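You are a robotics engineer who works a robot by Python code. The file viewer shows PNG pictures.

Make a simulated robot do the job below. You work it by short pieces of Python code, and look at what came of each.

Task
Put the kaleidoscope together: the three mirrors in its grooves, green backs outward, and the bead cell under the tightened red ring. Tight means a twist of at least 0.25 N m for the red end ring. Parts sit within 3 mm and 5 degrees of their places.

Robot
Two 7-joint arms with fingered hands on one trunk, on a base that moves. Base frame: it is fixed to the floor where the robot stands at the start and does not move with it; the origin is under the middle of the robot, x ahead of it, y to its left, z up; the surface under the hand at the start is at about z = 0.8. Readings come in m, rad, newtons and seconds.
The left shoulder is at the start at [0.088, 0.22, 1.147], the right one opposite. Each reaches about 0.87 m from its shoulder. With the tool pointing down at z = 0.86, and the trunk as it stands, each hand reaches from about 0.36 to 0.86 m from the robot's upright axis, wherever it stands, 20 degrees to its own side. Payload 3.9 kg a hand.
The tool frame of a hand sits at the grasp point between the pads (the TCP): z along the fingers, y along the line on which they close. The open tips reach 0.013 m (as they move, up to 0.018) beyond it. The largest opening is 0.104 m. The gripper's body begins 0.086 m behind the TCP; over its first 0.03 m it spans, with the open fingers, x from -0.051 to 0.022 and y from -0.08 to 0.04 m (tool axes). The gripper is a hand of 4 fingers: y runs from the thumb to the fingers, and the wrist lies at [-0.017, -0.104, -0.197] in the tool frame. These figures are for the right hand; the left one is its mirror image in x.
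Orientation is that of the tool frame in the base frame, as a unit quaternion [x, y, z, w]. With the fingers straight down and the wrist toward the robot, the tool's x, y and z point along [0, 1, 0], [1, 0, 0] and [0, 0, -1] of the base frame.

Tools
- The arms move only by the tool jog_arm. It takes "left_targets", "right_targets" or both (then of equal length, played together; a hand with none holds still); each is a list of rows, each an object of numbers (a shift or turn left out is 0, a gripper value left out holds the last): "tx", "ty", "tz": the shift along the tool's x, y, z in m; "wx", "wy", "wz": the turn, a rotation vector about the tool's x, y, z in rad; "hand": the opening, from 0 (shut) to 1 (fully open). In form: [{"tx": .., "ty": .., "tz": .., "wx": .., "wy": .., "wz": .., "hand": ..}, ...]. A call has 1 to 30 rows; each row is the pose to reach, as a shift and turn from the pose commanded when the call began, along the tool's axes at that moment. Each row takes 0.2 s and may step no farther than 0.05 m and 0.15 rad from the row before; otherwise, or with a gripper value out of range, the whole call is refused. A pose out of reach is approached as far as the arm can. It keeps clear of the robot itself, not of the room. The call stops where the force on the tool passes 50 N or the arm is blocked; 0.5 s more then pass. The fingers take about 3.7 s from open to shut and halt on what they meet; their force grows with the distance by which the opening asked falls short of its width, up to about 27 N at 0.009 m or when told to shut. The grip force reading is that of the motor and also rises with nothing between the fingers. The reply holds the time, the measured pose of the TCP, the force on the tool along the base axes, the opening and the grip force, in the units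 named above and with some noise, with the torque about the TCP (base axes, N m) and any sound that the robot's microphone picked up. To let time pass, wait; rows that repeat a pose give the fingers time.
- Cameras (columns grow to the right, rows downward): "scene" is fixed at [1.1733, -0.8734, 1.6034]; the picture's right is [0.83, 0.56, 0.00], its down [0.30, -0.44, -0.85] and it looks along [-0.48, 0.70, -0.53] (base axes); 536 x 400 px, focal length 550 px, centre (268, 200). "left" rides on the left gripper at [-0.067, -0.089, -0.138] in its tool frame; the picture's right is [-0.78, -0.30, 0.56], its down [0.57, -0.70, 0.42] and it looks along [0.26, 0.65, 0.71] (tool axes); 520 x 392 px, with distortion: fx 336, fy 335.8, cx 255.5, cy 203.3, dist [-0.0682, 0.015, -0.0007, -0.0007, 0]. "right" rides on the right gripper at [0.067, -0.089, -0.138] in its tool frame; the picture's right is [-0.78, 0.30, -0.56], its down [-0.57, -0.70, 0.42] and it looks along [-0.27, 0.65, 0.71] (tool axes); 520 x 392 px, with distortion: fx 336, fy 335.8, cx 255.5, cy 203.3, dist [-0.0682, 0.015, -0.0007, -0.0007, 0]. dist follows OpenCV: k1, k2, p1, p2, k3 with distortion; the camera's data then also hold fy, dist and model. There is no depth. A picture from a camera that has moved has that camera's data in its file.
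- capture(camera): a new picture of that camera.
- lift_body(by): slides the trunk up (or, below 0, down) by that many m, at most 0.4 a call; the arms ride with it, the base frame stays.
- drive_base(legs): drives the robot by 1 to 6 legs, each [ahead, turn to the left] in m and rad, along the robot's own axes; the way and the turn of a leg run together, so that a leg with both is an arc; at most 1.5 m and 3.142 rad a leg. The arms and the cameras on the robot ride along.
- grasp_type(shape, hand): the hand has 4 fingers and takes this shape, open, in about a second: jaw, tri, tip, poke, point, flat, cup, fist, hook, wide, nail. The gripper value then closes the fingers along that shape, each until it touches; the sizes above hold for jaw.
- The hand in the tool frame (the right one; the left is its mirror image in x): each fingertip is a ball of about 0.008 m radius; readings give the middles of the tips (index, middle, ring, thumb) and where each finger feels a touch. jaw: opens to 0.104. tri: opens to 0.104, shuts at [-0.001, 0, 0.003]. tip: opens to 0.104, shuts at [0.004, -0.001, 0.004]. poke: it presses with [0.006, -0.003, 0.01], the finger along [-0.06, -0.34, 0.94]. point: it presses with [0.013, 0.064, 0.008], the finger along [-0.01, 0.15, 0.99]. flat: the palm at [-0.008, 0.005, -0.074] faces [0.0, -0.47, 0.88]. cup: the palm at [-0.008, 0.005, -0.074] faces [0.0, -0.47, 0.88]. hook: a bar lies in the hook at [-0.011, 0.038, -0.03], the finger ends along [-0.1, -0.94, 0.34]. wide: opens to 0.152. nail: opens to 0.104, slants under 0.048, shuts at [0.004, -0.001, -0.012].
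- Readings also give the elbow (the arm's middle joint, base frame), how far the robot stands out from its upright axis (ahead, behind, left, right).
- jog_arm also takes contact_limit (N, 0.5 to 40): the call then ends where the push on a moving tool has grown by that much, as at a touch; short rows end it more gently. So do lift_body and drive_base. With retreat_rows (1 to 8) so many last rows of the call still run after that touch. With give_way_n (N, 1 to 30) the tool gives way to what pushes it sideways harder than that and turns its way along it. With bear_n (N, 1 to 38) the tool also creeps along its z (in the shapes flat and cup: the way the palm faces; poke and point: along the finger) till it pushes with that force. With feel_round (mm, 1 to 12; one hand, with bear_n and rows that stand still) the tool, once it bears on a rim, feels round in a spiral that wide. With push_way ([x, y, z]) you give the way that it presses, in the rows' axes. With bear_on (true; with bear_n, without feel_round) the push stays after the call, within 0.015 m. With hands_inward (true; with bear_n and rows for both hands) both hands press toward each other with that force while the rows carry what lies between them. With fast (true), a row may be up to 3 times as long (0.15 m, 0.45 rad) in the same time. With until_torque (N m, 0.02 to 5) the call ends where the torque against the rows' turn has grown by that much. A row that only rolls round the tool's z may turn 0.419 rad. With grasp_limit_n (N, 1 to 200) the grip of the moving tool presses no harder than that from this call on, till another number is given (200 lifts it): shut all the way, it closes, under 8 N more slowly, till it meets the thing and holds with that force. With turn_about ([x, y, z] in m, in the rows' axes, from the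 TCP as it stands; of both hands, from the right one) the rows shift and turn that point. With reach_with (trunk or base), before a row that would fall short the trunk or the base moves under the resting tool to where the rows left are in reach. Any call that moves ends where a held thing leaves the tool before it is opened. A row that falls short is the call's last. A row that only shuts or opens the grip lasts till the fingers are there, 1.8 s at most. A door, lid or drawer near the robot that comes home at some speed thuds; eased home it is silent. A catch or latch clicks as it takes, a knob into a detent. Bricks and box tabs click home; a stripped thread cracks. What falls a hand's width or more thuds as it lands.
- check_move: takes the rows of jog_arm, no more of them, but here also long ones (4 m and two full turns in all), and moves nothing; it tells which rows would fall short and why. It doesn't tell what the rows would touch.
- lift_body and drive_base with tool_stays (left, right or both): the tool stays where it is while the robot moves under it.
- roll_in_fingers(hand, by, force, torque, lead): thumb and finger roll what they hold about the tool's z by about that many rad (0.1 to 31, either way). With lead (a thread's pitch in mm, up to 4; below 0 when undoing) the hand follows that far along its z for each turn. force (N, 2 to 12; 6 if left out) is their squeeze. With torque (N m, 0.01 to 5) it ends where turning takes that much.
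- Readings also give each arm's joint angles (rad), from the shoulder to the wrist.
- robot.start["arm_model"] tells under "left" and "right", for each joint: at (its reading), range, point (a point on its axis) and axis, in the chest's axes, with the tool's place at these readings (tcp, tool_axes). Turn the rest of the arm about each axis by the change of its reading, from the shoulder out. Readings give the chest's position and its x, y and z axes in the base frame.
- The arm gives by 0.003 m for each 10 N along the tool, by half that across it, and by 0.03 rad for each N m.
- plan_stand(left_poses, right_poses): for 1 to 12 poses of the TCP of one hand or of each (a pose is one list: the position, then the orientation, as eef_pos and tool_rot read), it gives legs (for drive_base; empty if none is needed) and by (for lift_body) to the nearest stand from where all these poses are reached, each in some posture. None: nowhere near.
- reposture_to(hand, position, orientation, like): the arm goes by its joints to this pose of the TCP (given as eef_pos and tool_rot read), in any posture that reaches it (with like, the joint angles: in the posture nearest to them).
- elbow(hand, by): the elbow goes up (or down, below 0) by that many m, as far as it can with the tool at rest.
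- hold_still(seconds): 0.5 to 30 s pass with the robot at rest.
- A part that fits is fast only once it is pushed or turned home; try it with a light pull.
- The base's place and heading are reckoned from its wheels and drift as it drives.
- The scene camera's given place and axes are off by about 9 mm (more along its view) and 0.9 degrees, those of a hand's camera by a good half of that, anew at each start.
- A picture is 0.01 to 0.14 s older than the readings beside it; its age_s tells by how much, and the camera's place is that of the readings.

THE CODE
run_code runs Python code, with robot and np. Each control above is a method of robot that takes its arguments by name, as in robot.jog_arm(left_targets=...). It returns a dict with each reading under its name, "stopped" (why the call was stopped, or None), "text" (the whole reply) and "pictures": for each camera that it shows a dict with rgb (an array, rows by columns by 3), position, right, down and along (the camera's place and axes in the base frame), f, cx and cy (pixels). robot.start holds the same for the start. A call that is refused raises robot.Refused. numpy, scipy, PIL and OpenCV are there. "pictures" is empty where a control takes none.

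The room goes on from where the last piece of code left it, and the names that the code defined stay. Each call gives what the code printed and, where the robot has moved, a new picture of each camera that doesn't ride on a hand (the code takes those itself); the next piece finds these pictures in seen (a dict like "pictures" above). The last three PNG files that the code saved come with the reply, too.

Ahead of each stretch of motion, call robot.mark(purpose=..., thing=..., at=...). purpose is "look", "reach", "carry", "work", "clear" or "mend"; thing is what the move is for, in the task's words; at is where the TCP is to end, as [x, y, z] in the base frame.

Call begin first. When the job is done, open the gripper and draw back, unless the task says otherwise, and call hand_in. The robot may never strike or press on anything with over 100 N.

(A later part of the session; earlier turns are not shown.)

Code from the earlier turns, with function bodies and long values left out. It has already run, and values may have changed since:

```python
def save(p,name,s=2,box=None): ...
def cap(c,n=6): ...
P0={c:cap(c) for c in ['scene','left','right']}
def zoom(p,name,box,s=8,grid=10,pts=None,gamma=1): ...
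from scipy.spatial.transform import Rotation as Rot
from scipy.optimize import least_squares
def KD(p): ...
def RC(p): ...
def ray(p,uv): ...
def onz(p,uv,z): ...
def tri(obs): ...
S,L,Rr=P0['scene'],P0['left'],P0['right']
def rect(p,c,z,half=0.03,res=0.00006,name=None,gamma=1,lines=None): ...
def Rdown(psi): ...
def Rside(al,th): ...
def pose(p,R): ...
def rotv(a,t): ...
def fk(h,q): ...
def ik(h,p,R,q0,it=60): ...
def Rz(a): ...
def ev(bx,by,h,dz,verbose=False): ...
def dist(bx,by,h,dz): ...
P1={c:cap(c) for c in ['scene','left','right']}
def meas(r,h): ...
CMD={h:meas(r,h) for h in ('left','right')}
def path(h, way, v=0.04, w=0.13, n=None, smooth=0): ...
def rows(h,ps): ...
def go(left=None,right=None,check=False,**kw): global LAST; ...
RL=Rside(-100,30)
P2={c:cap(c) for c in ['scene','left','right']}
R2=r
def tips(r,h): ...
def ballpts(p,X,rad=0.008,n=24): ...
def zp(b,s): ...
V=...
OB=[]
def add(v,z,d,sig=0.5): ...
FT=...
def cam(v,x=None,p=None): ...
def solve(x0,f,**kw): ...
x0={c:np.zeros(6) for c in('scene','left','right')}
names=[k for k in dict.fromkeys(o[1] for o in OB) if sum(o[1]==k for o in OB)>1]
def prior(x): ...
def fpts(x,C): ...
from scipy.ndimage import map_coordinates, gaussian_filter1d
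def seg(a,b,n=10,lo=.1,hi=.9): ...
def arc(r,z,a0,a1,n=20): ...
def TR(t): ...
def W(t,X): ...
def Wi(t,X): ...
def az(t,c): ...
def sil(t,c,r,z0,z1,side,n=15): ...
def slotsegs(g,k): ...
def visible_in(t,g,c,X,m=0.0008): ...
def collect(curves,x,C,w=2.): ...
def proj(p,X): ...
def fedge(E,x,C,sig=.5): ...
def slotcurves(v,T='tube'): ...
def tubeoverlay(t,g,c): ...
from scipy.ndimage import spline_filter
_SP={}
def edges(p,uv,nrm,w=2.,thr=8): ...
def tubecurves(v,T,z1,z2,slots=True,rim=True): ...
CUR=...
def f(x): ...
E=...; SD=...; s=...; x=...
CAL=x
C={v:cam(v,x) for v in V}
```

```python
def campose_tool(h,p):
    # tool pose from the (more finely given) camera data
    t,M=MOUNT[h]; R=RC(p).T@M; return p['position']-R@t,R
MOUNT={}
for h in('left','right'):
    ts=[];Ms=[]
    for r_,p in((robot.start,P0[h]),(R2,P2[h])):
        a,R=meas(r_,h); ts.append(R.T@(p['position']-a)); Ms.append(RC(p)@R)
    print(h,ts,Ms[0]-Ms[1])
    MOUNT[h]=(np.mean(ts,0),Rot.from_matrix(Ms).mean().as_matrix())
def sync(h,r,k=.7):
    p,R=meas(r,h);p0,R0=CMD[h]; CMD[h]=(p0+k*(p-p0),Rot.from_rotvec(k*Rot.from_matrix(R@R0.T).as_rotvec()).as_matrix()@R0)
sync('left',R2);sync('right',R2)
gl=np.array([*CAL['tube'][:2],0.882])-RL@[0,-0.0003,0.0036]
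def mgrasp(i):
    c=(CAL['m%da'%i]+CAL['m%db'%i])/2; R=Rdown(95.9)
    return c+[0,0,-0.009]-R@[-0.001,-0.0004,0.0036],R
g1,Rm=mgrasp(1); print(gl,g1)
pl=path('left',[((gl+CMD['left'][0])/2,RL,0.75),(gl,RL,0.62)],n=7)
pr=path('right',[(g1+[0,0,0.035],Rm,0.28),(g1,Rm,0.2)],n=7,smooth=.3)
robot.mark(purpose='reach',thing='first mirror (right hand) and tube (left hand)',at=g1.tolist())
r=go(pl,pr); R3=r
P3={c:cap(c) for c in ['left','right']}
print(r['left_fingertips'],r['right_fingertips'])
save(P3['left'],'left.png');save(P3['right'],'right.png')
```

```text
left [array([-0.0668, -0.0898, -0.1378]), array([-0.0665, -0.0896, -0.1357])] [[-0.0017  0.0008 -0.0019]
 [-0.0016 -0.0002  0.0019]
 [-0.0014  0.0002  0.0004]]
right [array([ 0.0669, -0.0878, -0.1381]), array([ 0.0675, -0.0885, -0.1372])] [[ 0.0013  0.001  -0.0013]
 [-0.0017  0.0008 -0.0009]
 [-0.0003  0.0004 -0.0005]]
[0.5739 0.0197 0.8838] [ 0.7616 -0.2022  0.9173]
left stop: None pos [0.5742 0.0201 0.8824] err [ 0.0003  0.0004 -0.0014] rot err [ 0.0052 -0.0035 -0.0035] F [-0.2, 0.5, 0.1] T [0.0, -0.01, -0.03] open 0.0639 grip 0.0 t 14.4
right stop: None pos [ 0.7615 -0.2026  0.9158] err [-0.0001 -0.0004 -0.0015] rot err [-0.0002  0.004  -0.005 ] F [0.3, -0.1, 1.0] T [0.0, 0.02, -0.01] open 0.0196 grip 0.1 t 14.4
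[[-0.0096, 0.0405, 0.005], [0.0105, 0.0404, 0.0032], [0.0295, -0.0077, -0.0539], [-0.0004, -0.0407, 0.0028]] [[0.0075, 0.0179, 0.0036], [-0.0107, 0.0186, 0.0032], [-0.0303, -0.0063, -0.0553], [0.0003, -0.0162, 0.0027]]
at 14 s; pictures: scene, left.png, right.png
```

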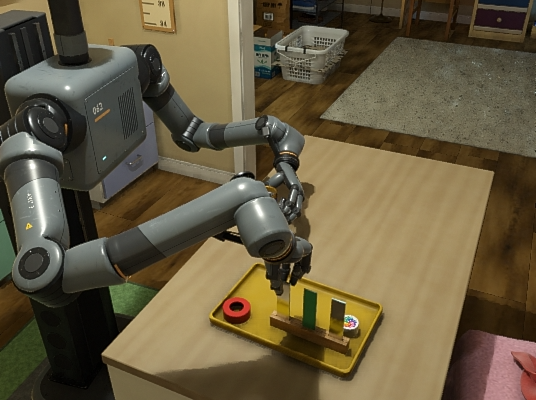

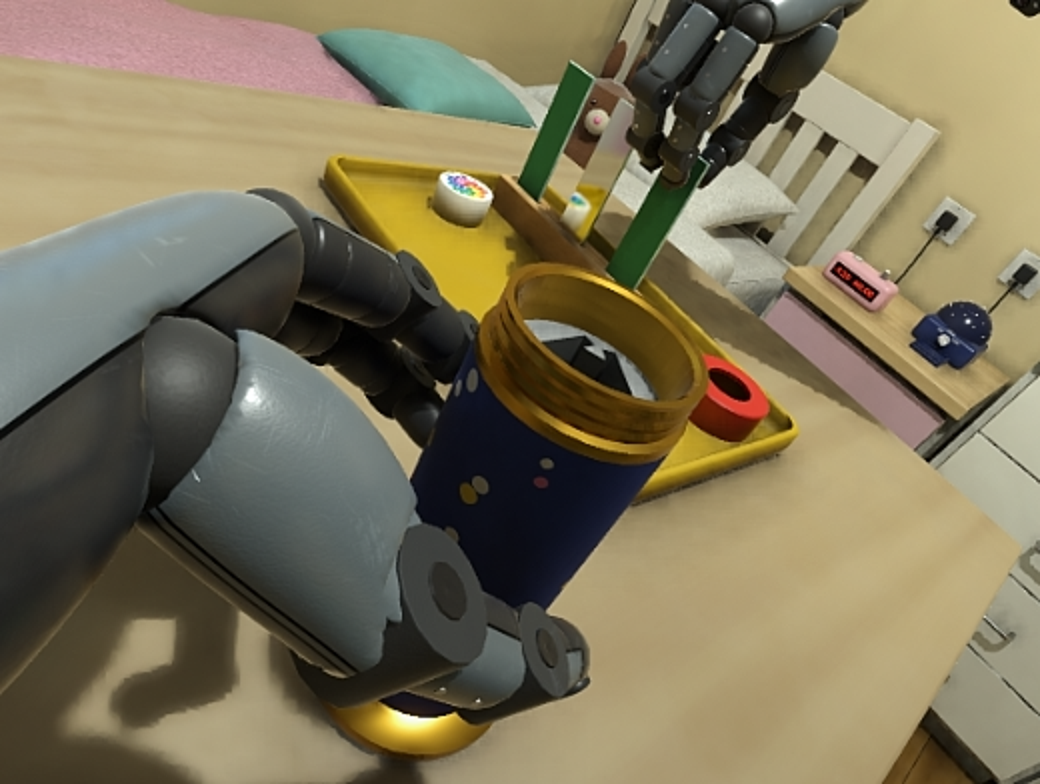

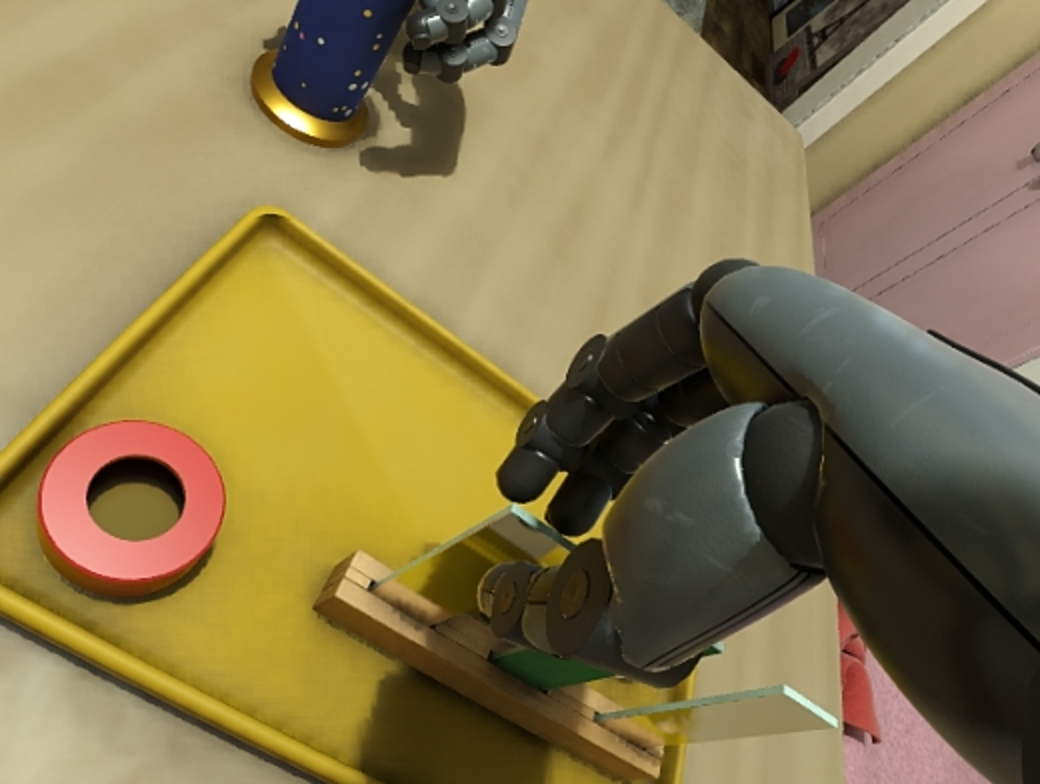

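```python
V['L3']=('left',P3['left'],0);V['R3']=('right',P3['right'],0)
C={v:cam(v) for v in V}
allp=np.array([CAL[k] for k in names])
zoom(C['L3'],'a.png',(200,20,400,260),5,gamma=.7,pts=np.r_[tubeoverlay(CAL['tube'],CAL['g'],C['L3']),proj(C['L3'],allp)])
zoom(C['R3'],'b.png',(150,210,430,392),5,gamma=.8,pts=np.r_[proj(C['R3'],allp),ballpts(C['R3'],tips(R3,'right'))])
zoom(C['R3'],'c.png',(115,0,275,85),7,gamma=.8,pts=np.r_[proj(C['R3'],allp),ballpts(C['R3'],tips(R3,'left'))])
for h in('left','right'):
    a,R=meas(R3,h);print(R.T@(P3[h]['position']-a))
```

```text
[-0.0658 -0.0907 -0.137 ]
[ 0.0661 -0.0889 -0.1377]
at 14 s; pictures: a.png, b.png, c.png
```

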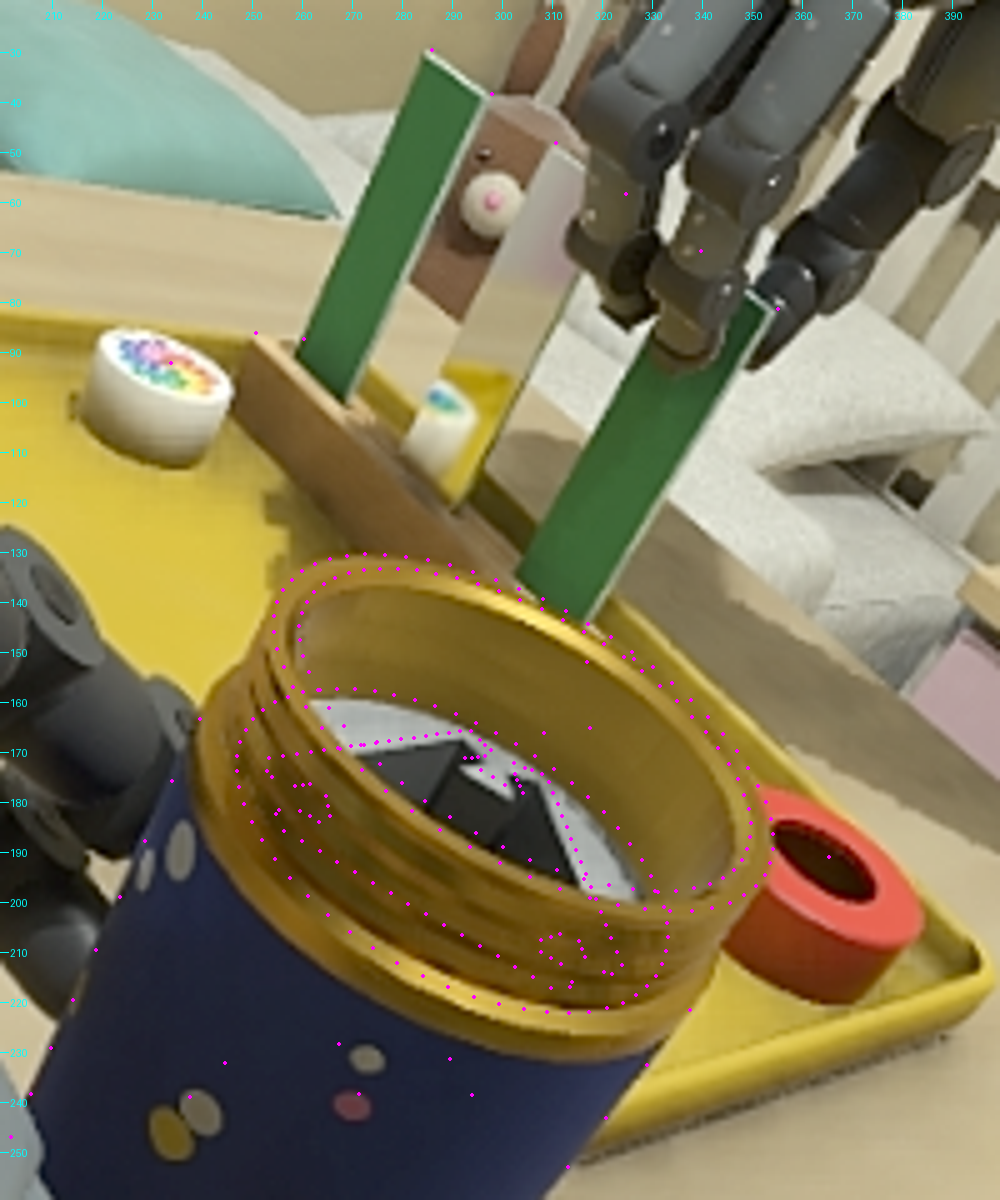

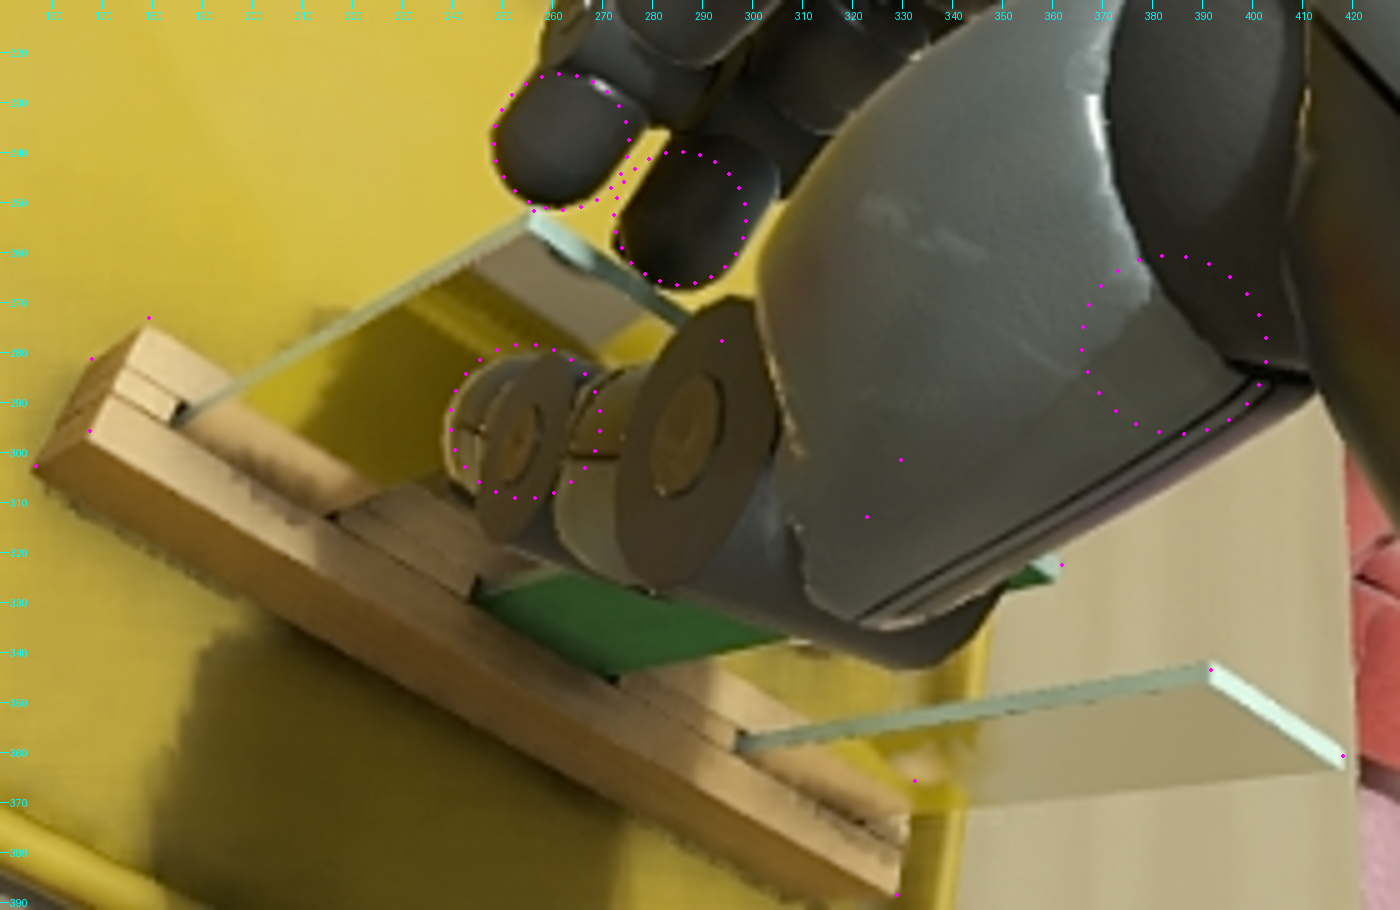

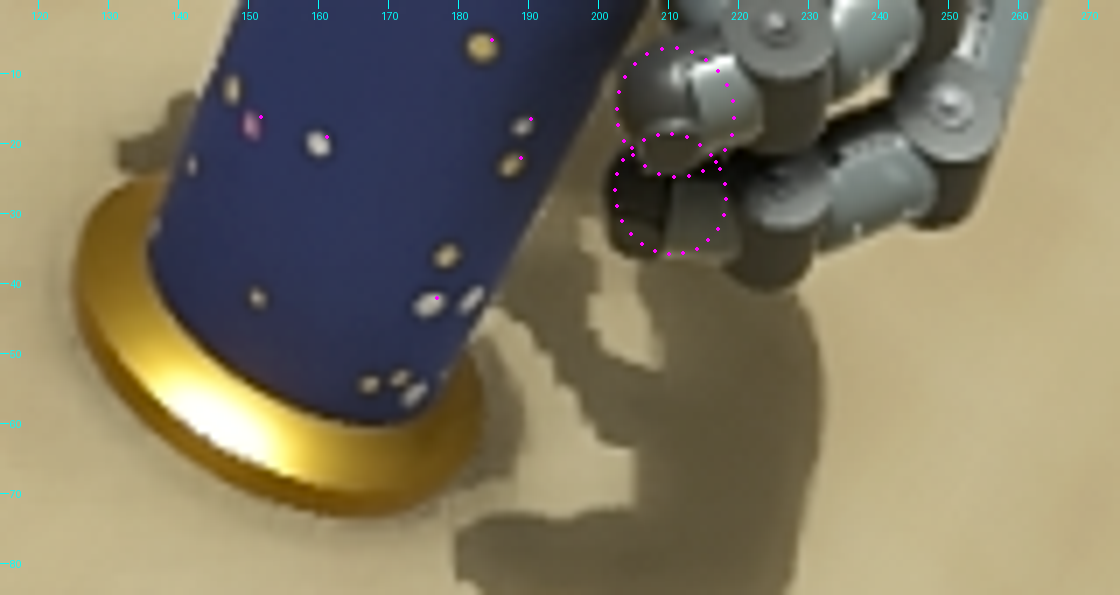

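```python
add('L3',zp((200,20),5),dict(m3b=(429,53),m3a=(487,96),m1a=(772,311),cell=(167,366),d1=(145,869),d2=(181,849),d3=(367,1059),d4=(352,1106),sA_o=(466,738),sB_o=(537,776)))
add('R3',zp((150,210),5),dict(m1a=(531,218),m3a=(1208,671),m3b=(1343,761),m2b=(1059,570),rnp=(148,323),rnm=(89,437),rnmb=(31,471),rfm=(896,898)))
add('R3',zp((115,0),7),dict(e3=(482,46),e4=(522,127),e5=(511,164),e7=(319,144),e8=(429,304),e9=(252,124)))
x=dict(CAL);x['nL3']=np.zeros(6);x['nR3']=np.zeros(6)
for k in('d1','d2','d3'): x[k]=tri([(C[o[0]],o[2]) for o in OB if o[1]==k])[0]
def prior(x):
    e=[x['scene']/([.008,.008,.012]+[.012]*3),x['left']/([.004,.004,.007]+[.007]*3),x['right']/([.004,.004,.007]+[.007]*3),x['drift']/[.01,.01,.02],x['ftz']/.002]
    e+=[x['n'+v]/([.0006]*3+[.0012]*3) for v in V if 'n'+v in x]
    return e
x,SD,s=solve(x,f,loss='soft_l1',max_nfev=8)
CUR+=tubecurves('L3','tube',(-.05,-.008),(-.06,-.008))+tubecurves('R3','tube',(-.105,-.05),(-.105,-.05),False,False)+[('R3',lambda x,c:x['ring']+arc(x['rr'][0],0,0,350,24))]
for w in (2,1.2):
    C={v:cam(v,x) for v in V}; E=collect(CUR,x,C,w); x,SD,s=solve(x,f,loss='soft_l1',max_nfev=12)
print(s.cost,len(s.fun))
for k in ['scene','left','right','nL2','nR2','nL3','nR3','tube','ring','cell','m1a','m1b','m2a','m2b','m3a','m3b','rnp','rnpb']: print(k,x[k],SD[k])
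print(x['g']*1000,np.degrees(x['tube'][5]))
CAL=x;C={v:cam(v,x) for v in V}
MOUNT['left']=(np.array([-.067,-.089,-.1377]),MOUNT['left'][1]);MOUNT['right']=(np.array([.067,-.089,-.1377]),MOUNT['right'][1])
def toolof(h,c,x=None):
    x=x or CAL; t,M=MOUNT[h]; t2=t+M.T@x[h][:3]; M2=Rot.from_rotvec(x[h][3:]).as_matrix()@M; R=RC(c).T@M2; return c['position']-R@t2,R
p,R=toolof('left',C['L3']); print('tube in left tool',R.T@(np.r_[x['tube'][:2],0.881]-p))
p,R=toolof('right',C['R3']); print('m1 in right tool',R.T@(x['m1a']-p),R.T@(x['m1b']-p))
```

```text
70.22100191501595 927
scene [ 0.012   0.0012  0.0066  0.004   0.0005 -0.0022] [0.0035 0.0034 0.0037 0.0027 0.0028 0.0029]
left [ 0.0044  0.0065  0.0014  0.001   0.0061 -0.0052] [0.001  0.0009 0.0012 0.0017 0.002  0.0018]
right [-0.0044 -0.0021 -0.013  -0.0005 -0.0013 -0.0009] [0.0009 0.0009 0.001  0.002  0.002  0.0017]
nL2 [-0.0004  0.0007  0.0001 -0.0004  0.      0.0004] [0.0005 0.0006 0.0005 0.0011 0.001  0.001 ]
nR2 [ 0.0002 -0.0002  0.0003 -0.0001 -0.0004  0.0008] [0.0005 0.0005 0.0005 0.001  0.0011 0.0012]
nL3 [ 0.0003 -0.0002  0.0004 -0.0006 -0.0001 -0.0006] [0.0005 0.0005 0.0005 0.0012 0.001  0.0011]
nR3 [-0.0001  0.0003  0.0003  0.0006  0.0006 -0.0015] [0.0005 0.0005 0.0005 0.0012 0.0012 0.0012]
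tube [ 0.5731  0.0172  0.9282 -0.     -0.      0.1622] [0.0006 0.0009 0.0008 0.0005 0.0005 0.0049]
ring [ 0.6673 -0.2264  0.8277] [0.0005 0.0007 0.0009]
cell [ 0.8725 -0.139   0.8279] [0.001  0.0008 0.0011]
m1a [ 0.7495 -0.2036  0.9229] [0.0006 0.0007 0.0009]
m1b [ 0.7763 -0.201   0.9229] [0.0006 0.0007 0.0009]
m2a [ 0.8039 -0.1981  0.9229] [0.0007 0.0008 0.0009]
m2b [ 0.831  -0.1949  0.9229] [0.0007 0.0007 0.0009]
m3a [ 0.8588 -0.1923  0.9229] [0.0007 0.0007 0.0009]
m3b [ 0.8857 -0.1896  0.923 ] [0.0008 0.0007 0.0009]
rnp [ 0.7373 -0.1952  0.8309] [0.0006 0.0007 0.001 ]
rnpb [ 0.7372 -0.1955  0.8077] [0.0008 0.0009 0.0013]
[12.9372  3.738  28.0027  9.2929 20.8269 24.7802 13.671  23.    ] 9.296146237182779
tube in left tool [-0.0009  0.0011  0.0025]
m1 in right tool [ 0.0125 -0.0002 -0.0071] [-0.0144 -0.0002 -0.0072]
at 14 s; pictures: none, as the robot has not moved
```

```python
robot.mark(purpose='reach',thing='first mirror (right hand) and tube (left hand)',at=g1.tolist())
r=go([(*CMD['left'],0.)],[(*CMD['right'],0.)],grasp_limit_n=10)
print(r['text']);R4=r
P4={c:cap(c) for c in ['left','right']}
cl=dict(C['L3'],rgb=P4['left']['rgb']);cr=dict(C['R3'],rgb=P4['right']['rgb'])
allp=np.array([CAL[k] for k in names+['d1','d2','d3'] if k[0]!='e'])
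zoom(cl,'a.png',(200,20,400,260),5,gamma=.7,pts=np.r_[tubeoverlay(CAL['tube'],CAL['g'],cl),proj(cl,allp)])
zoom(cr,'b.png',(150,210,430,392),5,gamma=.8,pts=np.r_[proj(cr,allp)])
zoom(cr,'c.png',(115,0,275,85),7,gamma=.8,pts=proj(cr,np.array([CAL[k] for k in names])))
```

```text
left stop: None pos [0.5743 0.0203 0.8823] err [ 0.0004  0.0006 -0.0015] rot err [ 0.0052 -0.0035 -0.0035] F [0.8, -0.6, -0.4] T [0.03, 0.01, -0.01] open 0.0449 grip 10.2 t 16.1
right stop: None pos [ 0.7616 -0.2026  0.9162] err [ 0.     -0.0004 -0.0011] rot err [-0.0002  0.004  -0.005 ] F [0.7, -0.1, -1.1] T [-0.01, -0.03, 0.03] open 0.0 grip 9.7 t 16.1
clock: 16.1
left_eef_pos: [0.5743, 0.0203, 0.8823]
left_tool_rot: [0.666, 0.556, -0.381, 0.32]
left_wrist_force: [0.8, -0.6, -0.4]
left_mean force: [0.38, -0.07, 0.24]
left_ft_torque: [0.03, 0.01, -0.01]
left_opening: 0.0449
left_grasp_force: 10.2
left_shape: tri
left_fingertips: [[-0.0099, 0.0299, 0.0043], [0.0112, 0.0304, 0.0034], [0.0302, -0.0076, -0.0586], [0.0002, -0.0312, 0.0022]]
left_touch: [[-0.0089, 0.0246, 0.0029], [0.0111, 0.0241, 0.005], -, [0.0003, -0.0247, 0.0031]]
left_joint angles: [0.127, 0.529, -0.244, 2.068, 1.433, -1.159, 0.403]
left_elbow: [0.1573, 0.2252, 0.8904]
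right_eef_pos: [0.7616, -0.2026, 0.9162]
right_tool_rot: [-0.049, 0.999, 0.0, -0.002]
right_wrist_force: [0.7, -0.1, -1.1]
right_mean force: [0.12, 0.15, 0.12]
right_ft_torque: [-0.01, -0.03, 0.03]
right_opening: 0.0
right_grasp_force: 9.7
right_shape: tri
right_fingertips: [[0.0076, 0.0068, 0.0039], [-0.0108, 0.0065, 0.0042], [-0.0299, -0.0069, -0.0592], [0.0004, -0.0086, 0.003]]
right_touch: [[0.0071, 0.0008, 0.0043], [-0.0107, 0.0008, 0.0043], -, [0.0001, -0.0018, 0.0033]]
right_joint angles: [0.62, 0.96, -0.325, 1.716, 1.607, -1.48, -0.759]
right_elbow: [0.5056, -0.4979, 1.0267]
left joints allow a turn about the tool's z of: [3.142, -3.142]
right joints allow a turn about the tool's z of: [3.316, -2.443]
trunk travel left (down, up): [-0.589, 0.351]
robot x, y, heading: [0.1409, -0.1591, 0.321]
stands out: [0.63, 0.235, 0.435, 0.515]
chest position: [0.1406, -0.1601, 1.1413]
chest axes: [[0.9489, 0.3155, -0.0003], [-0.3155, 0.9489, 0.0001], [0.0003, 0.0, 1.0]]
at 16 s; pictures: scene, a.png, b.png, c.png
```

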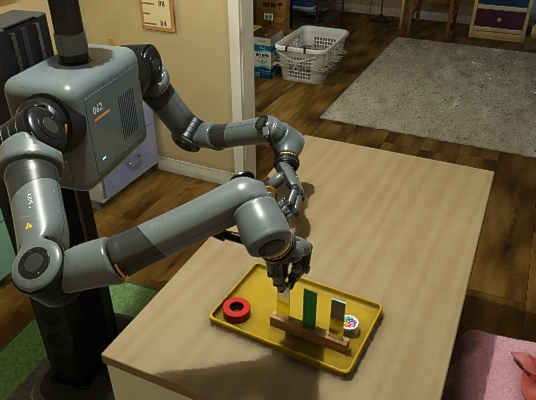

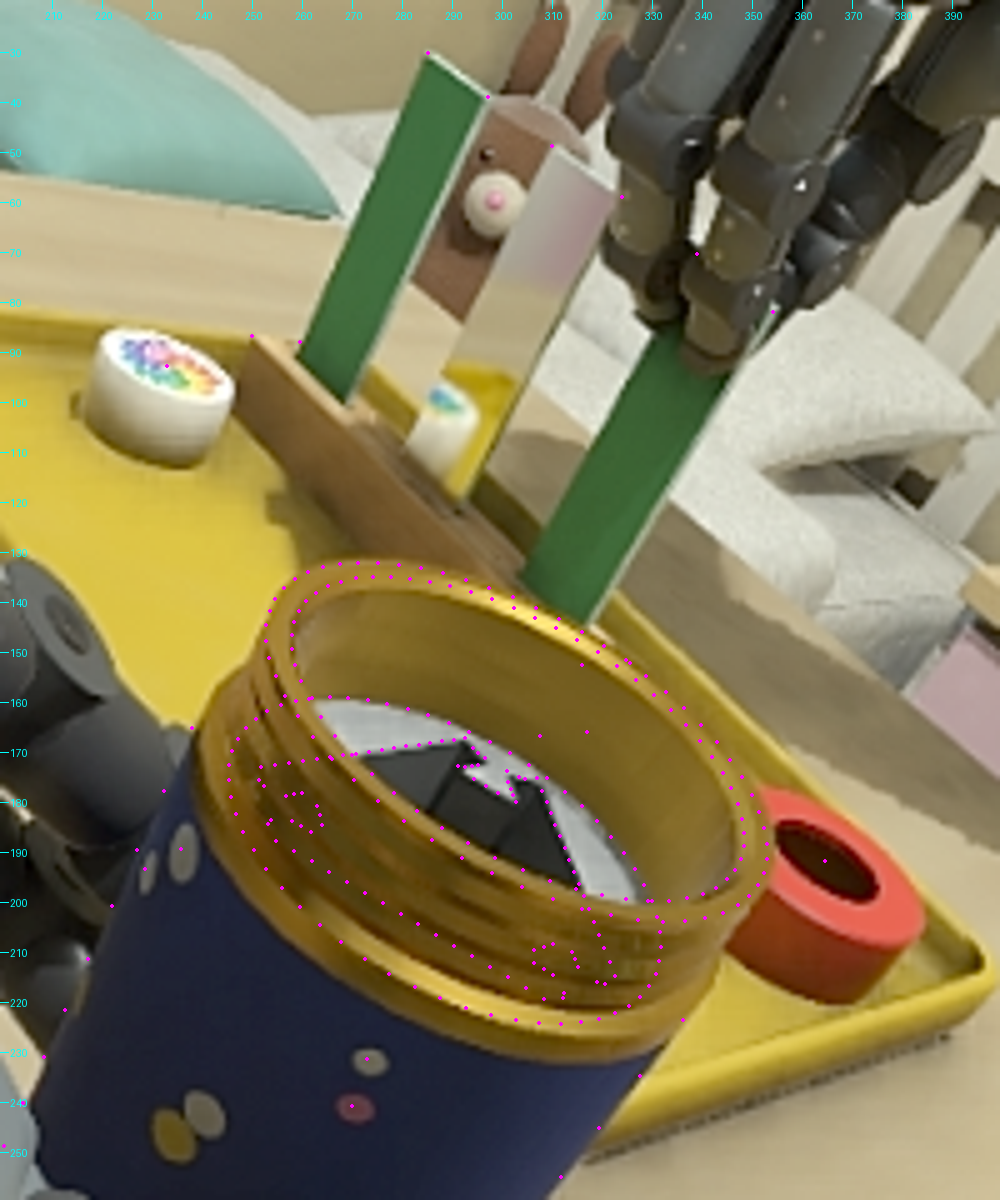

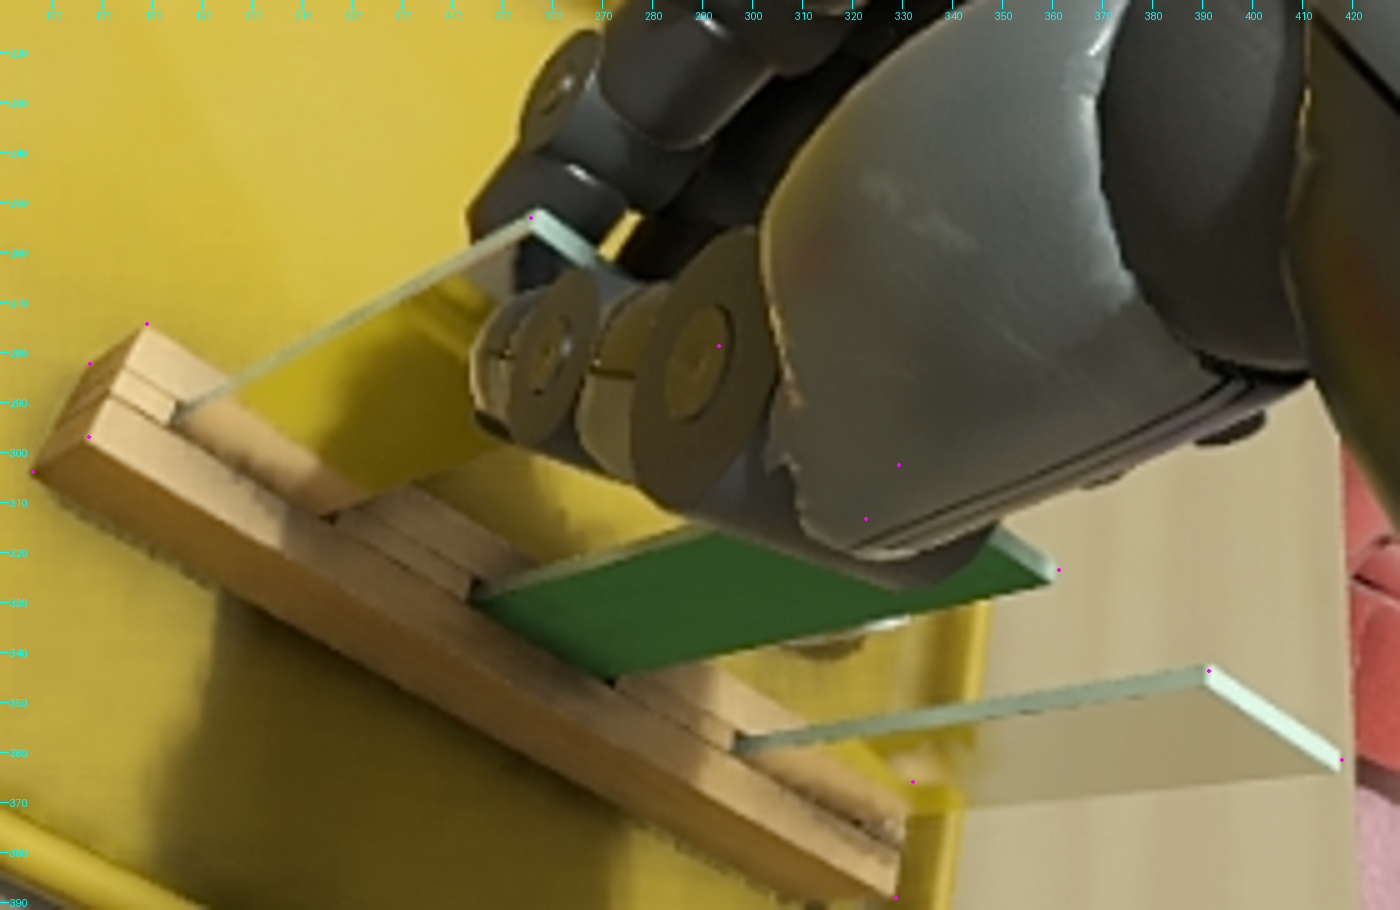

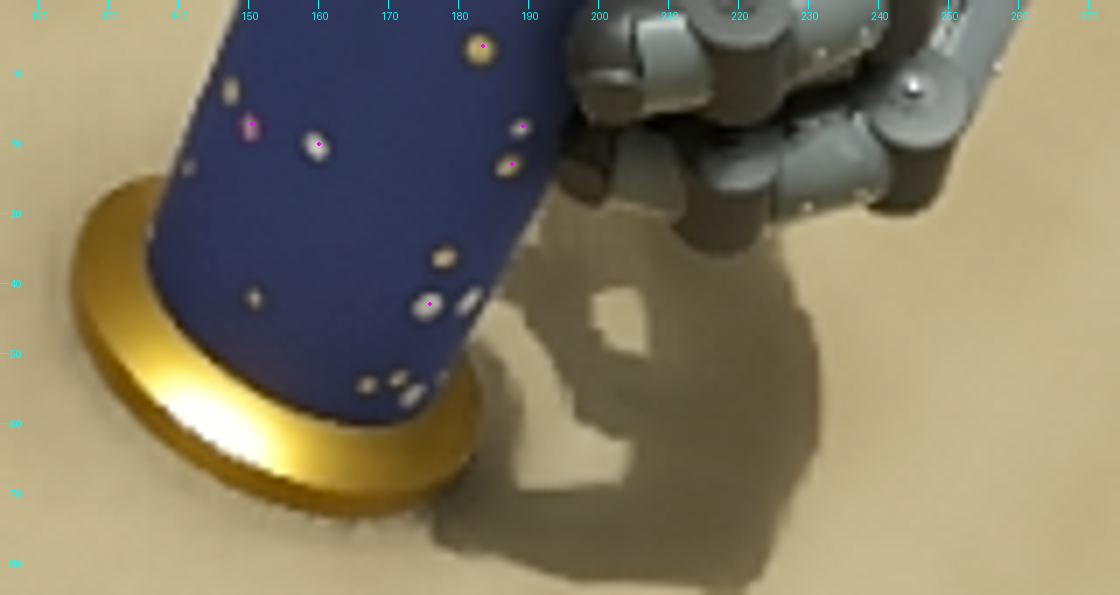

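```python
TUBE=CAL['tube'].copy();G=CAL['g'].copy();AP=G[0]-G[1]/2
def slotc(k,t=None):
    t=TUBE if t is None else t
    return W(t,Rz(k*2*np.pi/3)@[AP,0,0])
Rt=Rdown(129.3); tgt=np.r_[slotc(1)[:2],1.062]-Rt@[-0.001,-0.0005,0]
p0=CMD['right'][0]
pr=[(p0+[0,0,d],Rm,0.) for d in (0.006,0.016,0.03)]
sv=CMD['right'];CMD['right']=pr[-1][:2]
pr+=path('right',[(p0+[0,0,0.06],Rm),((0.68,-0.105,1.06),Rdown(112)),(tgt+[0.02,-0.022,0.008],Rdown(127)),(tgt,Rt)],v=0.03,smooth=1);CMD['right']=sv
go(right=pr,check=True)
robot.mark(purpose='carry',thing='first mirror',at=tgt.tolist())
r=go(right=pr);R5=r;print(r['right_touch'])
P5={c:cap(c) for c in ['left','right','scene']}
save(P5['left'],'left.png');save(P5['right'],'right.png')
```

```text
every row is in reach
right fingertips at the last pose, as now bent (base frame): [[0.556, 0.027, 1.057], [0.57, 0.037, 1.057], [0.593, 0.039, 1.12], [0.571, 0.02, 1.058]]
right stop: None pos [0.5667 0.0272 1.0607] err [ 0.0017  0.0017 -0.0013] rot err [-0.005  -0.0039 -0.0026] F [-0.3, 0.2, -0.1] T [0.01, 0.01, -0.02] open 0.0 grip 2.6 t 19.5
Traceback (most recent call last):
  File "code23", line 13, in <module>
    r=go(right=pr);R5=r;print(r['right_touch'])
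                              ~^^^^^^^^^^^^^^^
KeyError: 'right_touch'
at 20 s; pictures: scene
```

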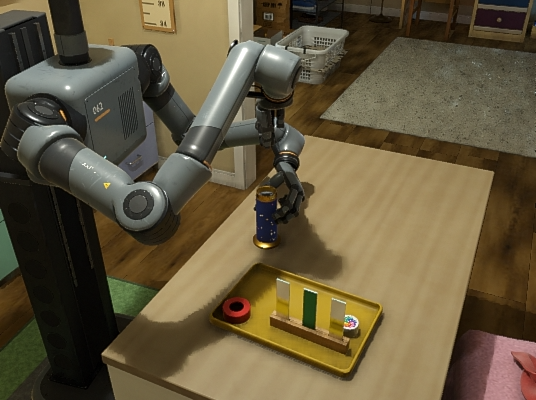

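```python
print(r['text'])
P5={c:cap(c) for c in ['left','right','scene']}
save(P5['right'],'right.png')
cl=dict(C['L3'],rgb=P5['left']['rgb'])
zoom(cl,'a.png',(200,20,400,260),5,gamma=.7,pts=np.r_[tubeoverlay(CAL['tube'],CAL['g'],cl),proj(cl,allp)])
zoom(P5['scene'],'b.png',(262,270,372,360),9)
```

```text
clock: 19.5
left_eef_pos: [0.5733, 0.0208, 0.8832]
left_tool_rot: [0.666, 0.556, -0.381, 0.32]
left_wrist_force: [0.1, 0.0, -0.1]
left_ft_torque: [0.03, 0.01, 0.0]
left_opening: 0.0443
left_grasp_force: 9.9
left_shape: tri
left_fingertips: [[-0.0099, 0.0299, 0.0043], [0.0112, 0.0304, 0.0034], [0.0299, -0.0048, -0.063], [0.0002, -0.0312, 0.0022]]
left_touch: [[-0.0087, 0.0246, 0.0025], [0.0114, 0.0238, 0.005], -, [0.0002, -0.0256, 0.0031]]
left_joint angles: [0.127, 0.529, -0.244, 2.068, 1.431, -1.159, 0.403]
left_elbow: [0.1573, 0.2252, 0.8904]
right_eef_pos: [0.5667, 0.0272, 1.0607]
right_tool_rot: [-0.335, 0.942, -0.003, 0.001]
right_wrist_force: [-0.3, 0.2, -0.1]
right_ft_torque: [0.01, 0.01, -0.02]
right_opening: 0.0
right_grasp_force: 2.6
right_shape: tri
right_fingertips: [[0.0072, 0.0061, 0.0041], [-0.0114, 0.0038, 0.0031], [-0.031, -0.006, -0.0602], [0.0003, -0.0055, 0.0023]]
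right_joint angles: [1.141, 0.572, -0.569, 1.866, 1.752, -1.649, -0.494]
right_elbow: [0.5807, -0.3416, 1.0757]
right joints allow a turn about the tool's z of: [3.665, -2.443]
trunk travel left (down, up): [-0.589, 0.351]
robot x, y, heading: [0.1409, -0.1591, 0.321]
stands out: [0.562, 0.235, 0.436, 0.379]
chest position: [0.1402, -0.1594, 1.1411]
chest axes: [[0.9489, 0.3156, -0.0001], [-0.3156, 0.9489, -0.0006], [-0.0001, 0.0005, 1.0]]
at 20 s; pictures: right.png, a.png, b.png
```

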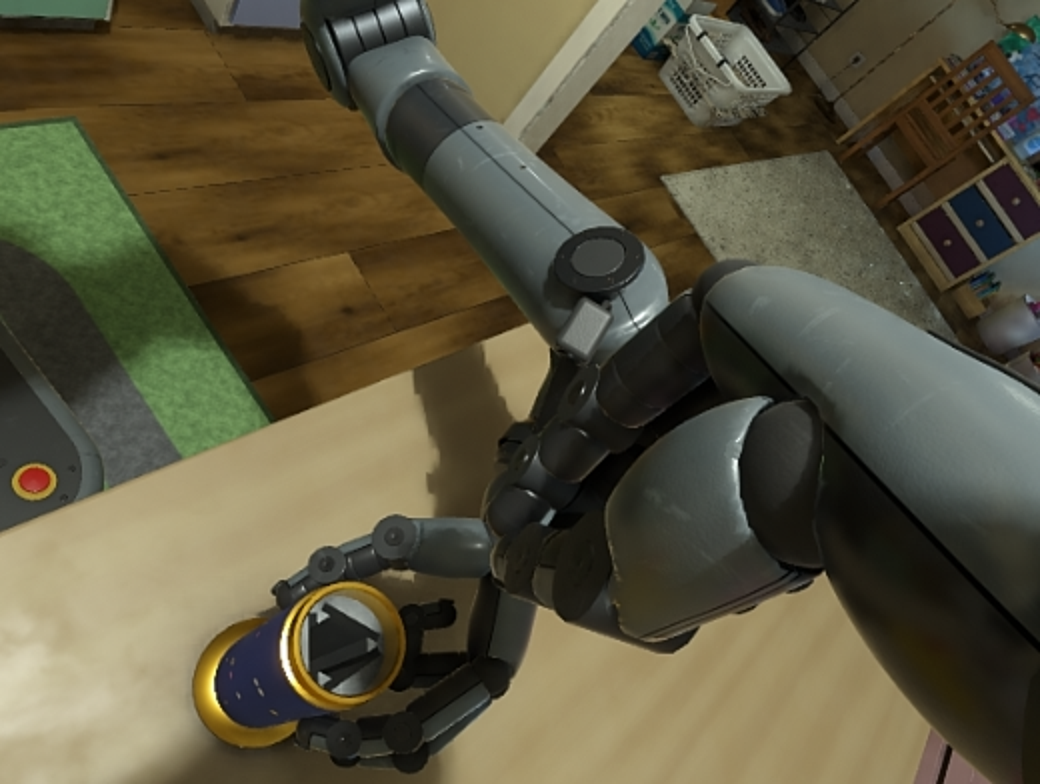

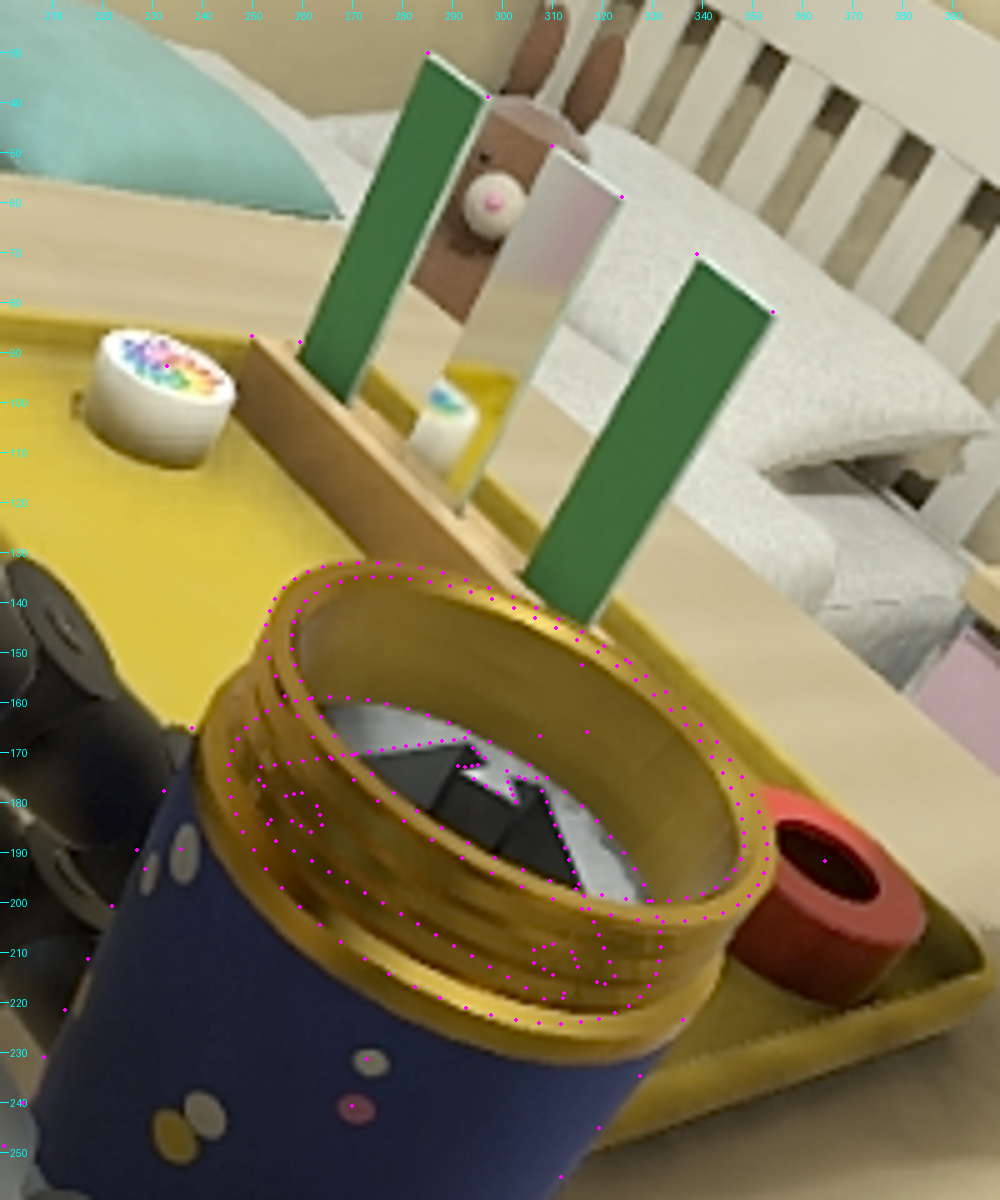

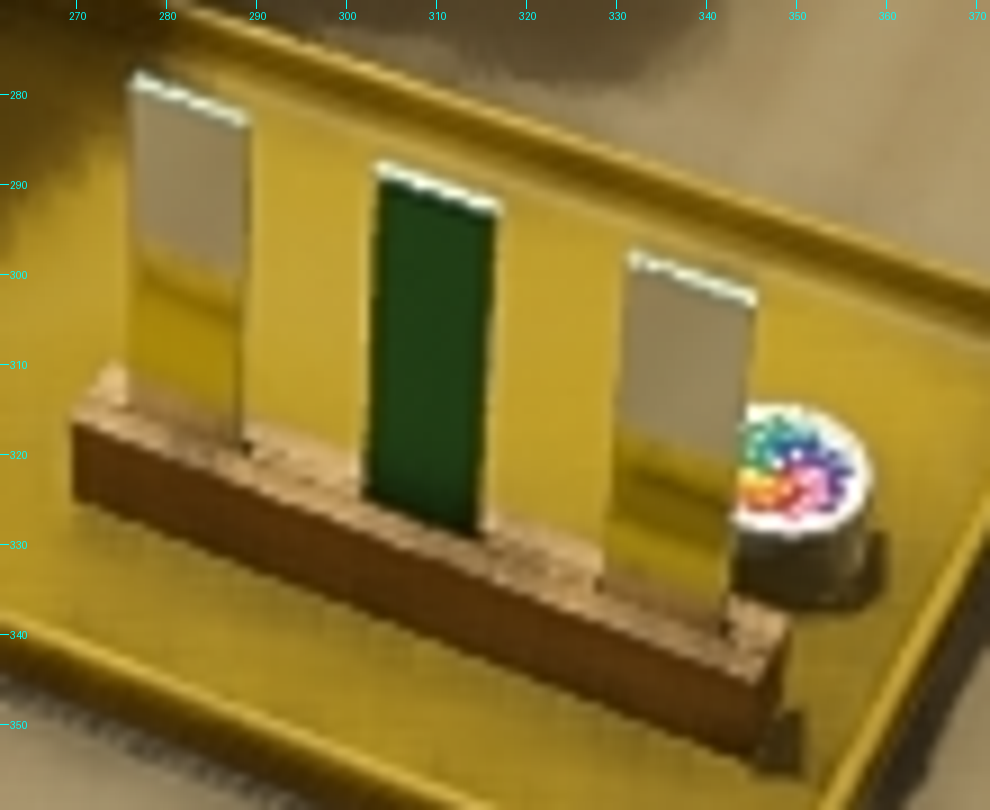

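```python
def mgrasp(i,d=0.015):
    c=(CAL['m%da'%i]+CAL['m%db'%i])/2; R=Rdown(95.9)
    return c+[0,0,-d]-R@[-0.001,-0.0006,0.0036],R
g1,Rm=mgrasp(1); g1=g1+[-0.0008,0,0]
pr=path('right',[((0.72,-0.16,1.01),Rdown(100),0.25),(g1+[0,0,0.05],Rm,0.25),(g1,Rm,0.25)],v=0.03,smooth=.7)
robot.mark(purpose='mend',thing='first mirror',at=g1.tolist())
r=go(right=pr);R6=r
P6={c:cap(c) for c in ['left','right']}
cr=cam('right',p=P6['right'])
zoom(cr,'b.png',(150,210,430,392),5,gamma=.8,pts=np.r_[proj(cr,allp)])
```

```text
right stop: None pos [ 0.7613 -0.2028  0.9118] err [ 0.0003 -0.001   0.0003] rot err [-0.0021  0.0019  0.003 ] F [0.5, 0.0, 0.0] T [-0.01, -0.01, -0.04] open 0.0267 grip 0.0 t 22.6
at 23 s; pictures: scene, b.png
```

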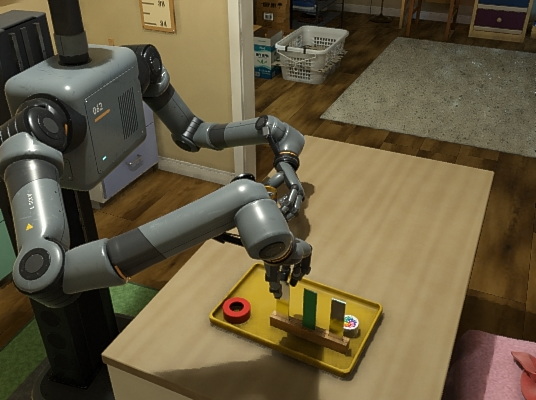

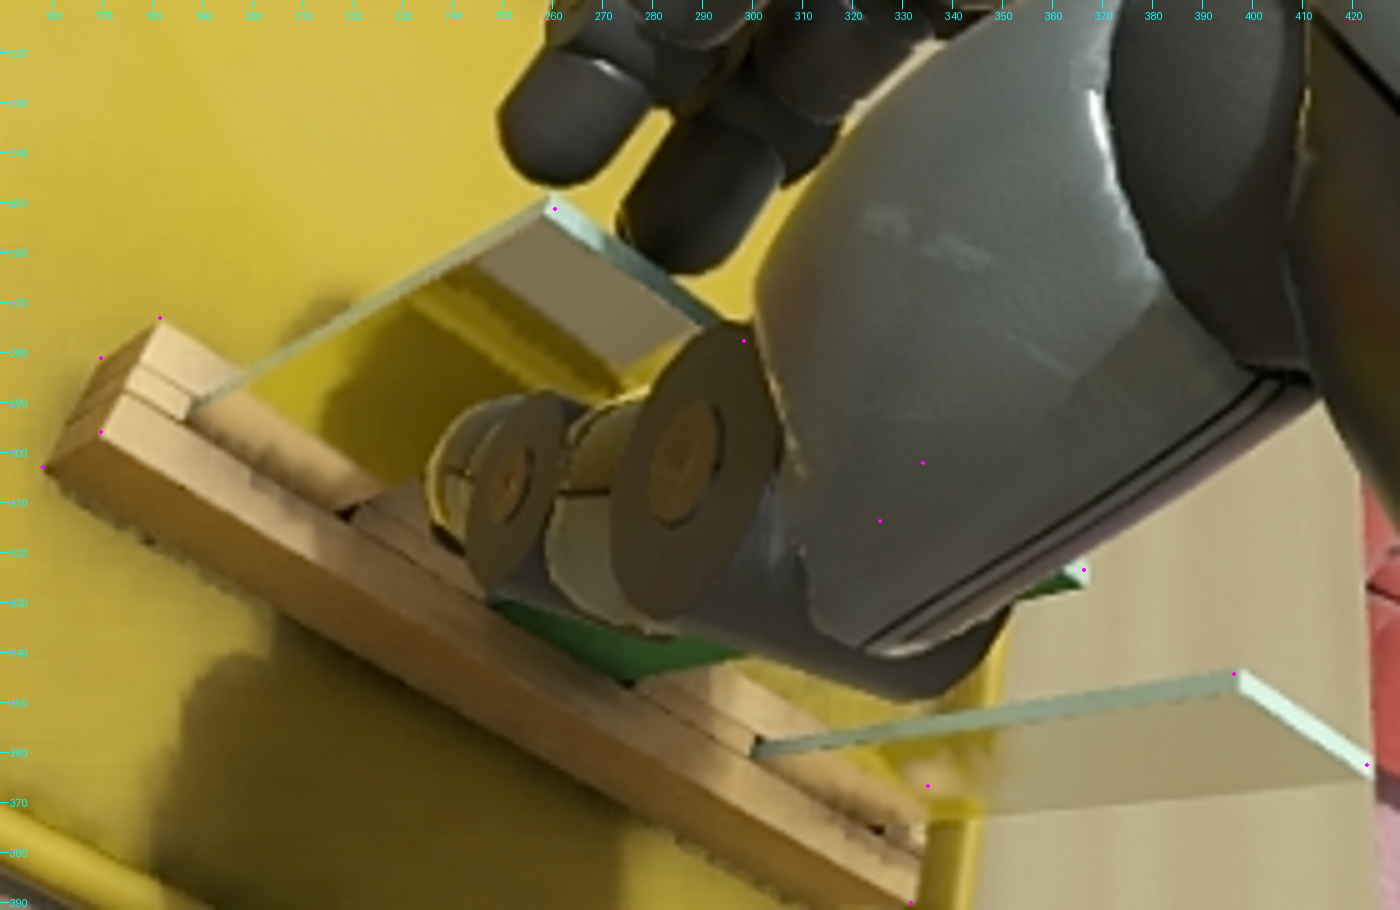

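```python
def rows(h,ps):
    p0,R0=CMD[h];out=[]
    for p,R,o in ps:
        t=R0.T@(p-p0);w=Rot.from_matrix(R0.T@R).as_rotvec()
        d=dict(zip(('tx','ty','tz','wx','wy','wz'),map(float,np.r_[t,w]))); d['hand']=float(o); out.append(d)
    return out
def fing(r,h='right'): print(r[h+'_fingertips'],r.get(h+'_touch'),r.get(h+'_mean force'),[l for l in r['text'].split('\n') if 'sound' in l or 'heard' in l])
r=go(right=[(*CMD['right'],0.)],grasp_limit_n=15);fing(r)
Pa={c:cap(c,3) for c in ['left','right']}
p0=CMD['right'][0]
r=go(right=[(p0+[0,0,d],Rm,0.) for d in (.002,.005,.008)],contact_limit=4);fing(r)
Pb={c:cap(c,3) for c in ['left','right']}
def side(ps,box,name,s=5,gamma=.8):
    a=np.hstack([p['rgb'][box[1]:box[3],box[0]:box[2]] for p in ps]); a=(255*(a/255.)**gamma).astype(np.uint8); save(a,name,s)
side([Pa['right'],Pb['right']],(160,230,300,330),'a.png')
side([Pa['left'],Pb['left']],(290,40,380,160),'b.png',7)
```

```text
right stop: None pos [ 0.7619 -0.2025  0.9109] err [ 0.0009 -0.0007 -0.0006] rot err [-0.0001  0.002   0.003 ] F [-0.4, -0.1, 0.4] T [0.04, -0.01, 0.04] open 0.0 grip 15.1 t 24.9
[[0.0066, 0.0079, 0.0028], [-0.0109, 0.006, 0.0048], [-0.0298, -0.0063, -0.0589], [-0.0002, -0.0079, 0.0022]] [[0.0078, 0.0021, 0.0026], [-0.0108, 0.0019, 0.0033], None, [-0.0006, -0.0024, 0.002]] [-0.02, 0.0, 0.01] []
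right stop: None pos [ 0.7619 -0.203   0.9184] err [ 0.0009 -0.0012 -0.0011] rot err [-0.0021  0.0019 -0.001 ] F [0.6, 0.7, -0.4] T [0.01, -0.06, 0.01] open 0.0 grip 15.2 t 26.0
[[0.0066, 0.0079, 0.0028], [-0.0109, 0.006, 0.0048], [-0.0305, -0.0047, -0.0632], [-0.0002, -0.0079, 0.0022]] [[0.0082, 0.0022, 0.0035], [-0.0105, 0.0015, 0.0041], None, [-0.0016, -0.0028, 0.0023]] None []
at 26 s; pictures: scene, a.png, b.png
```

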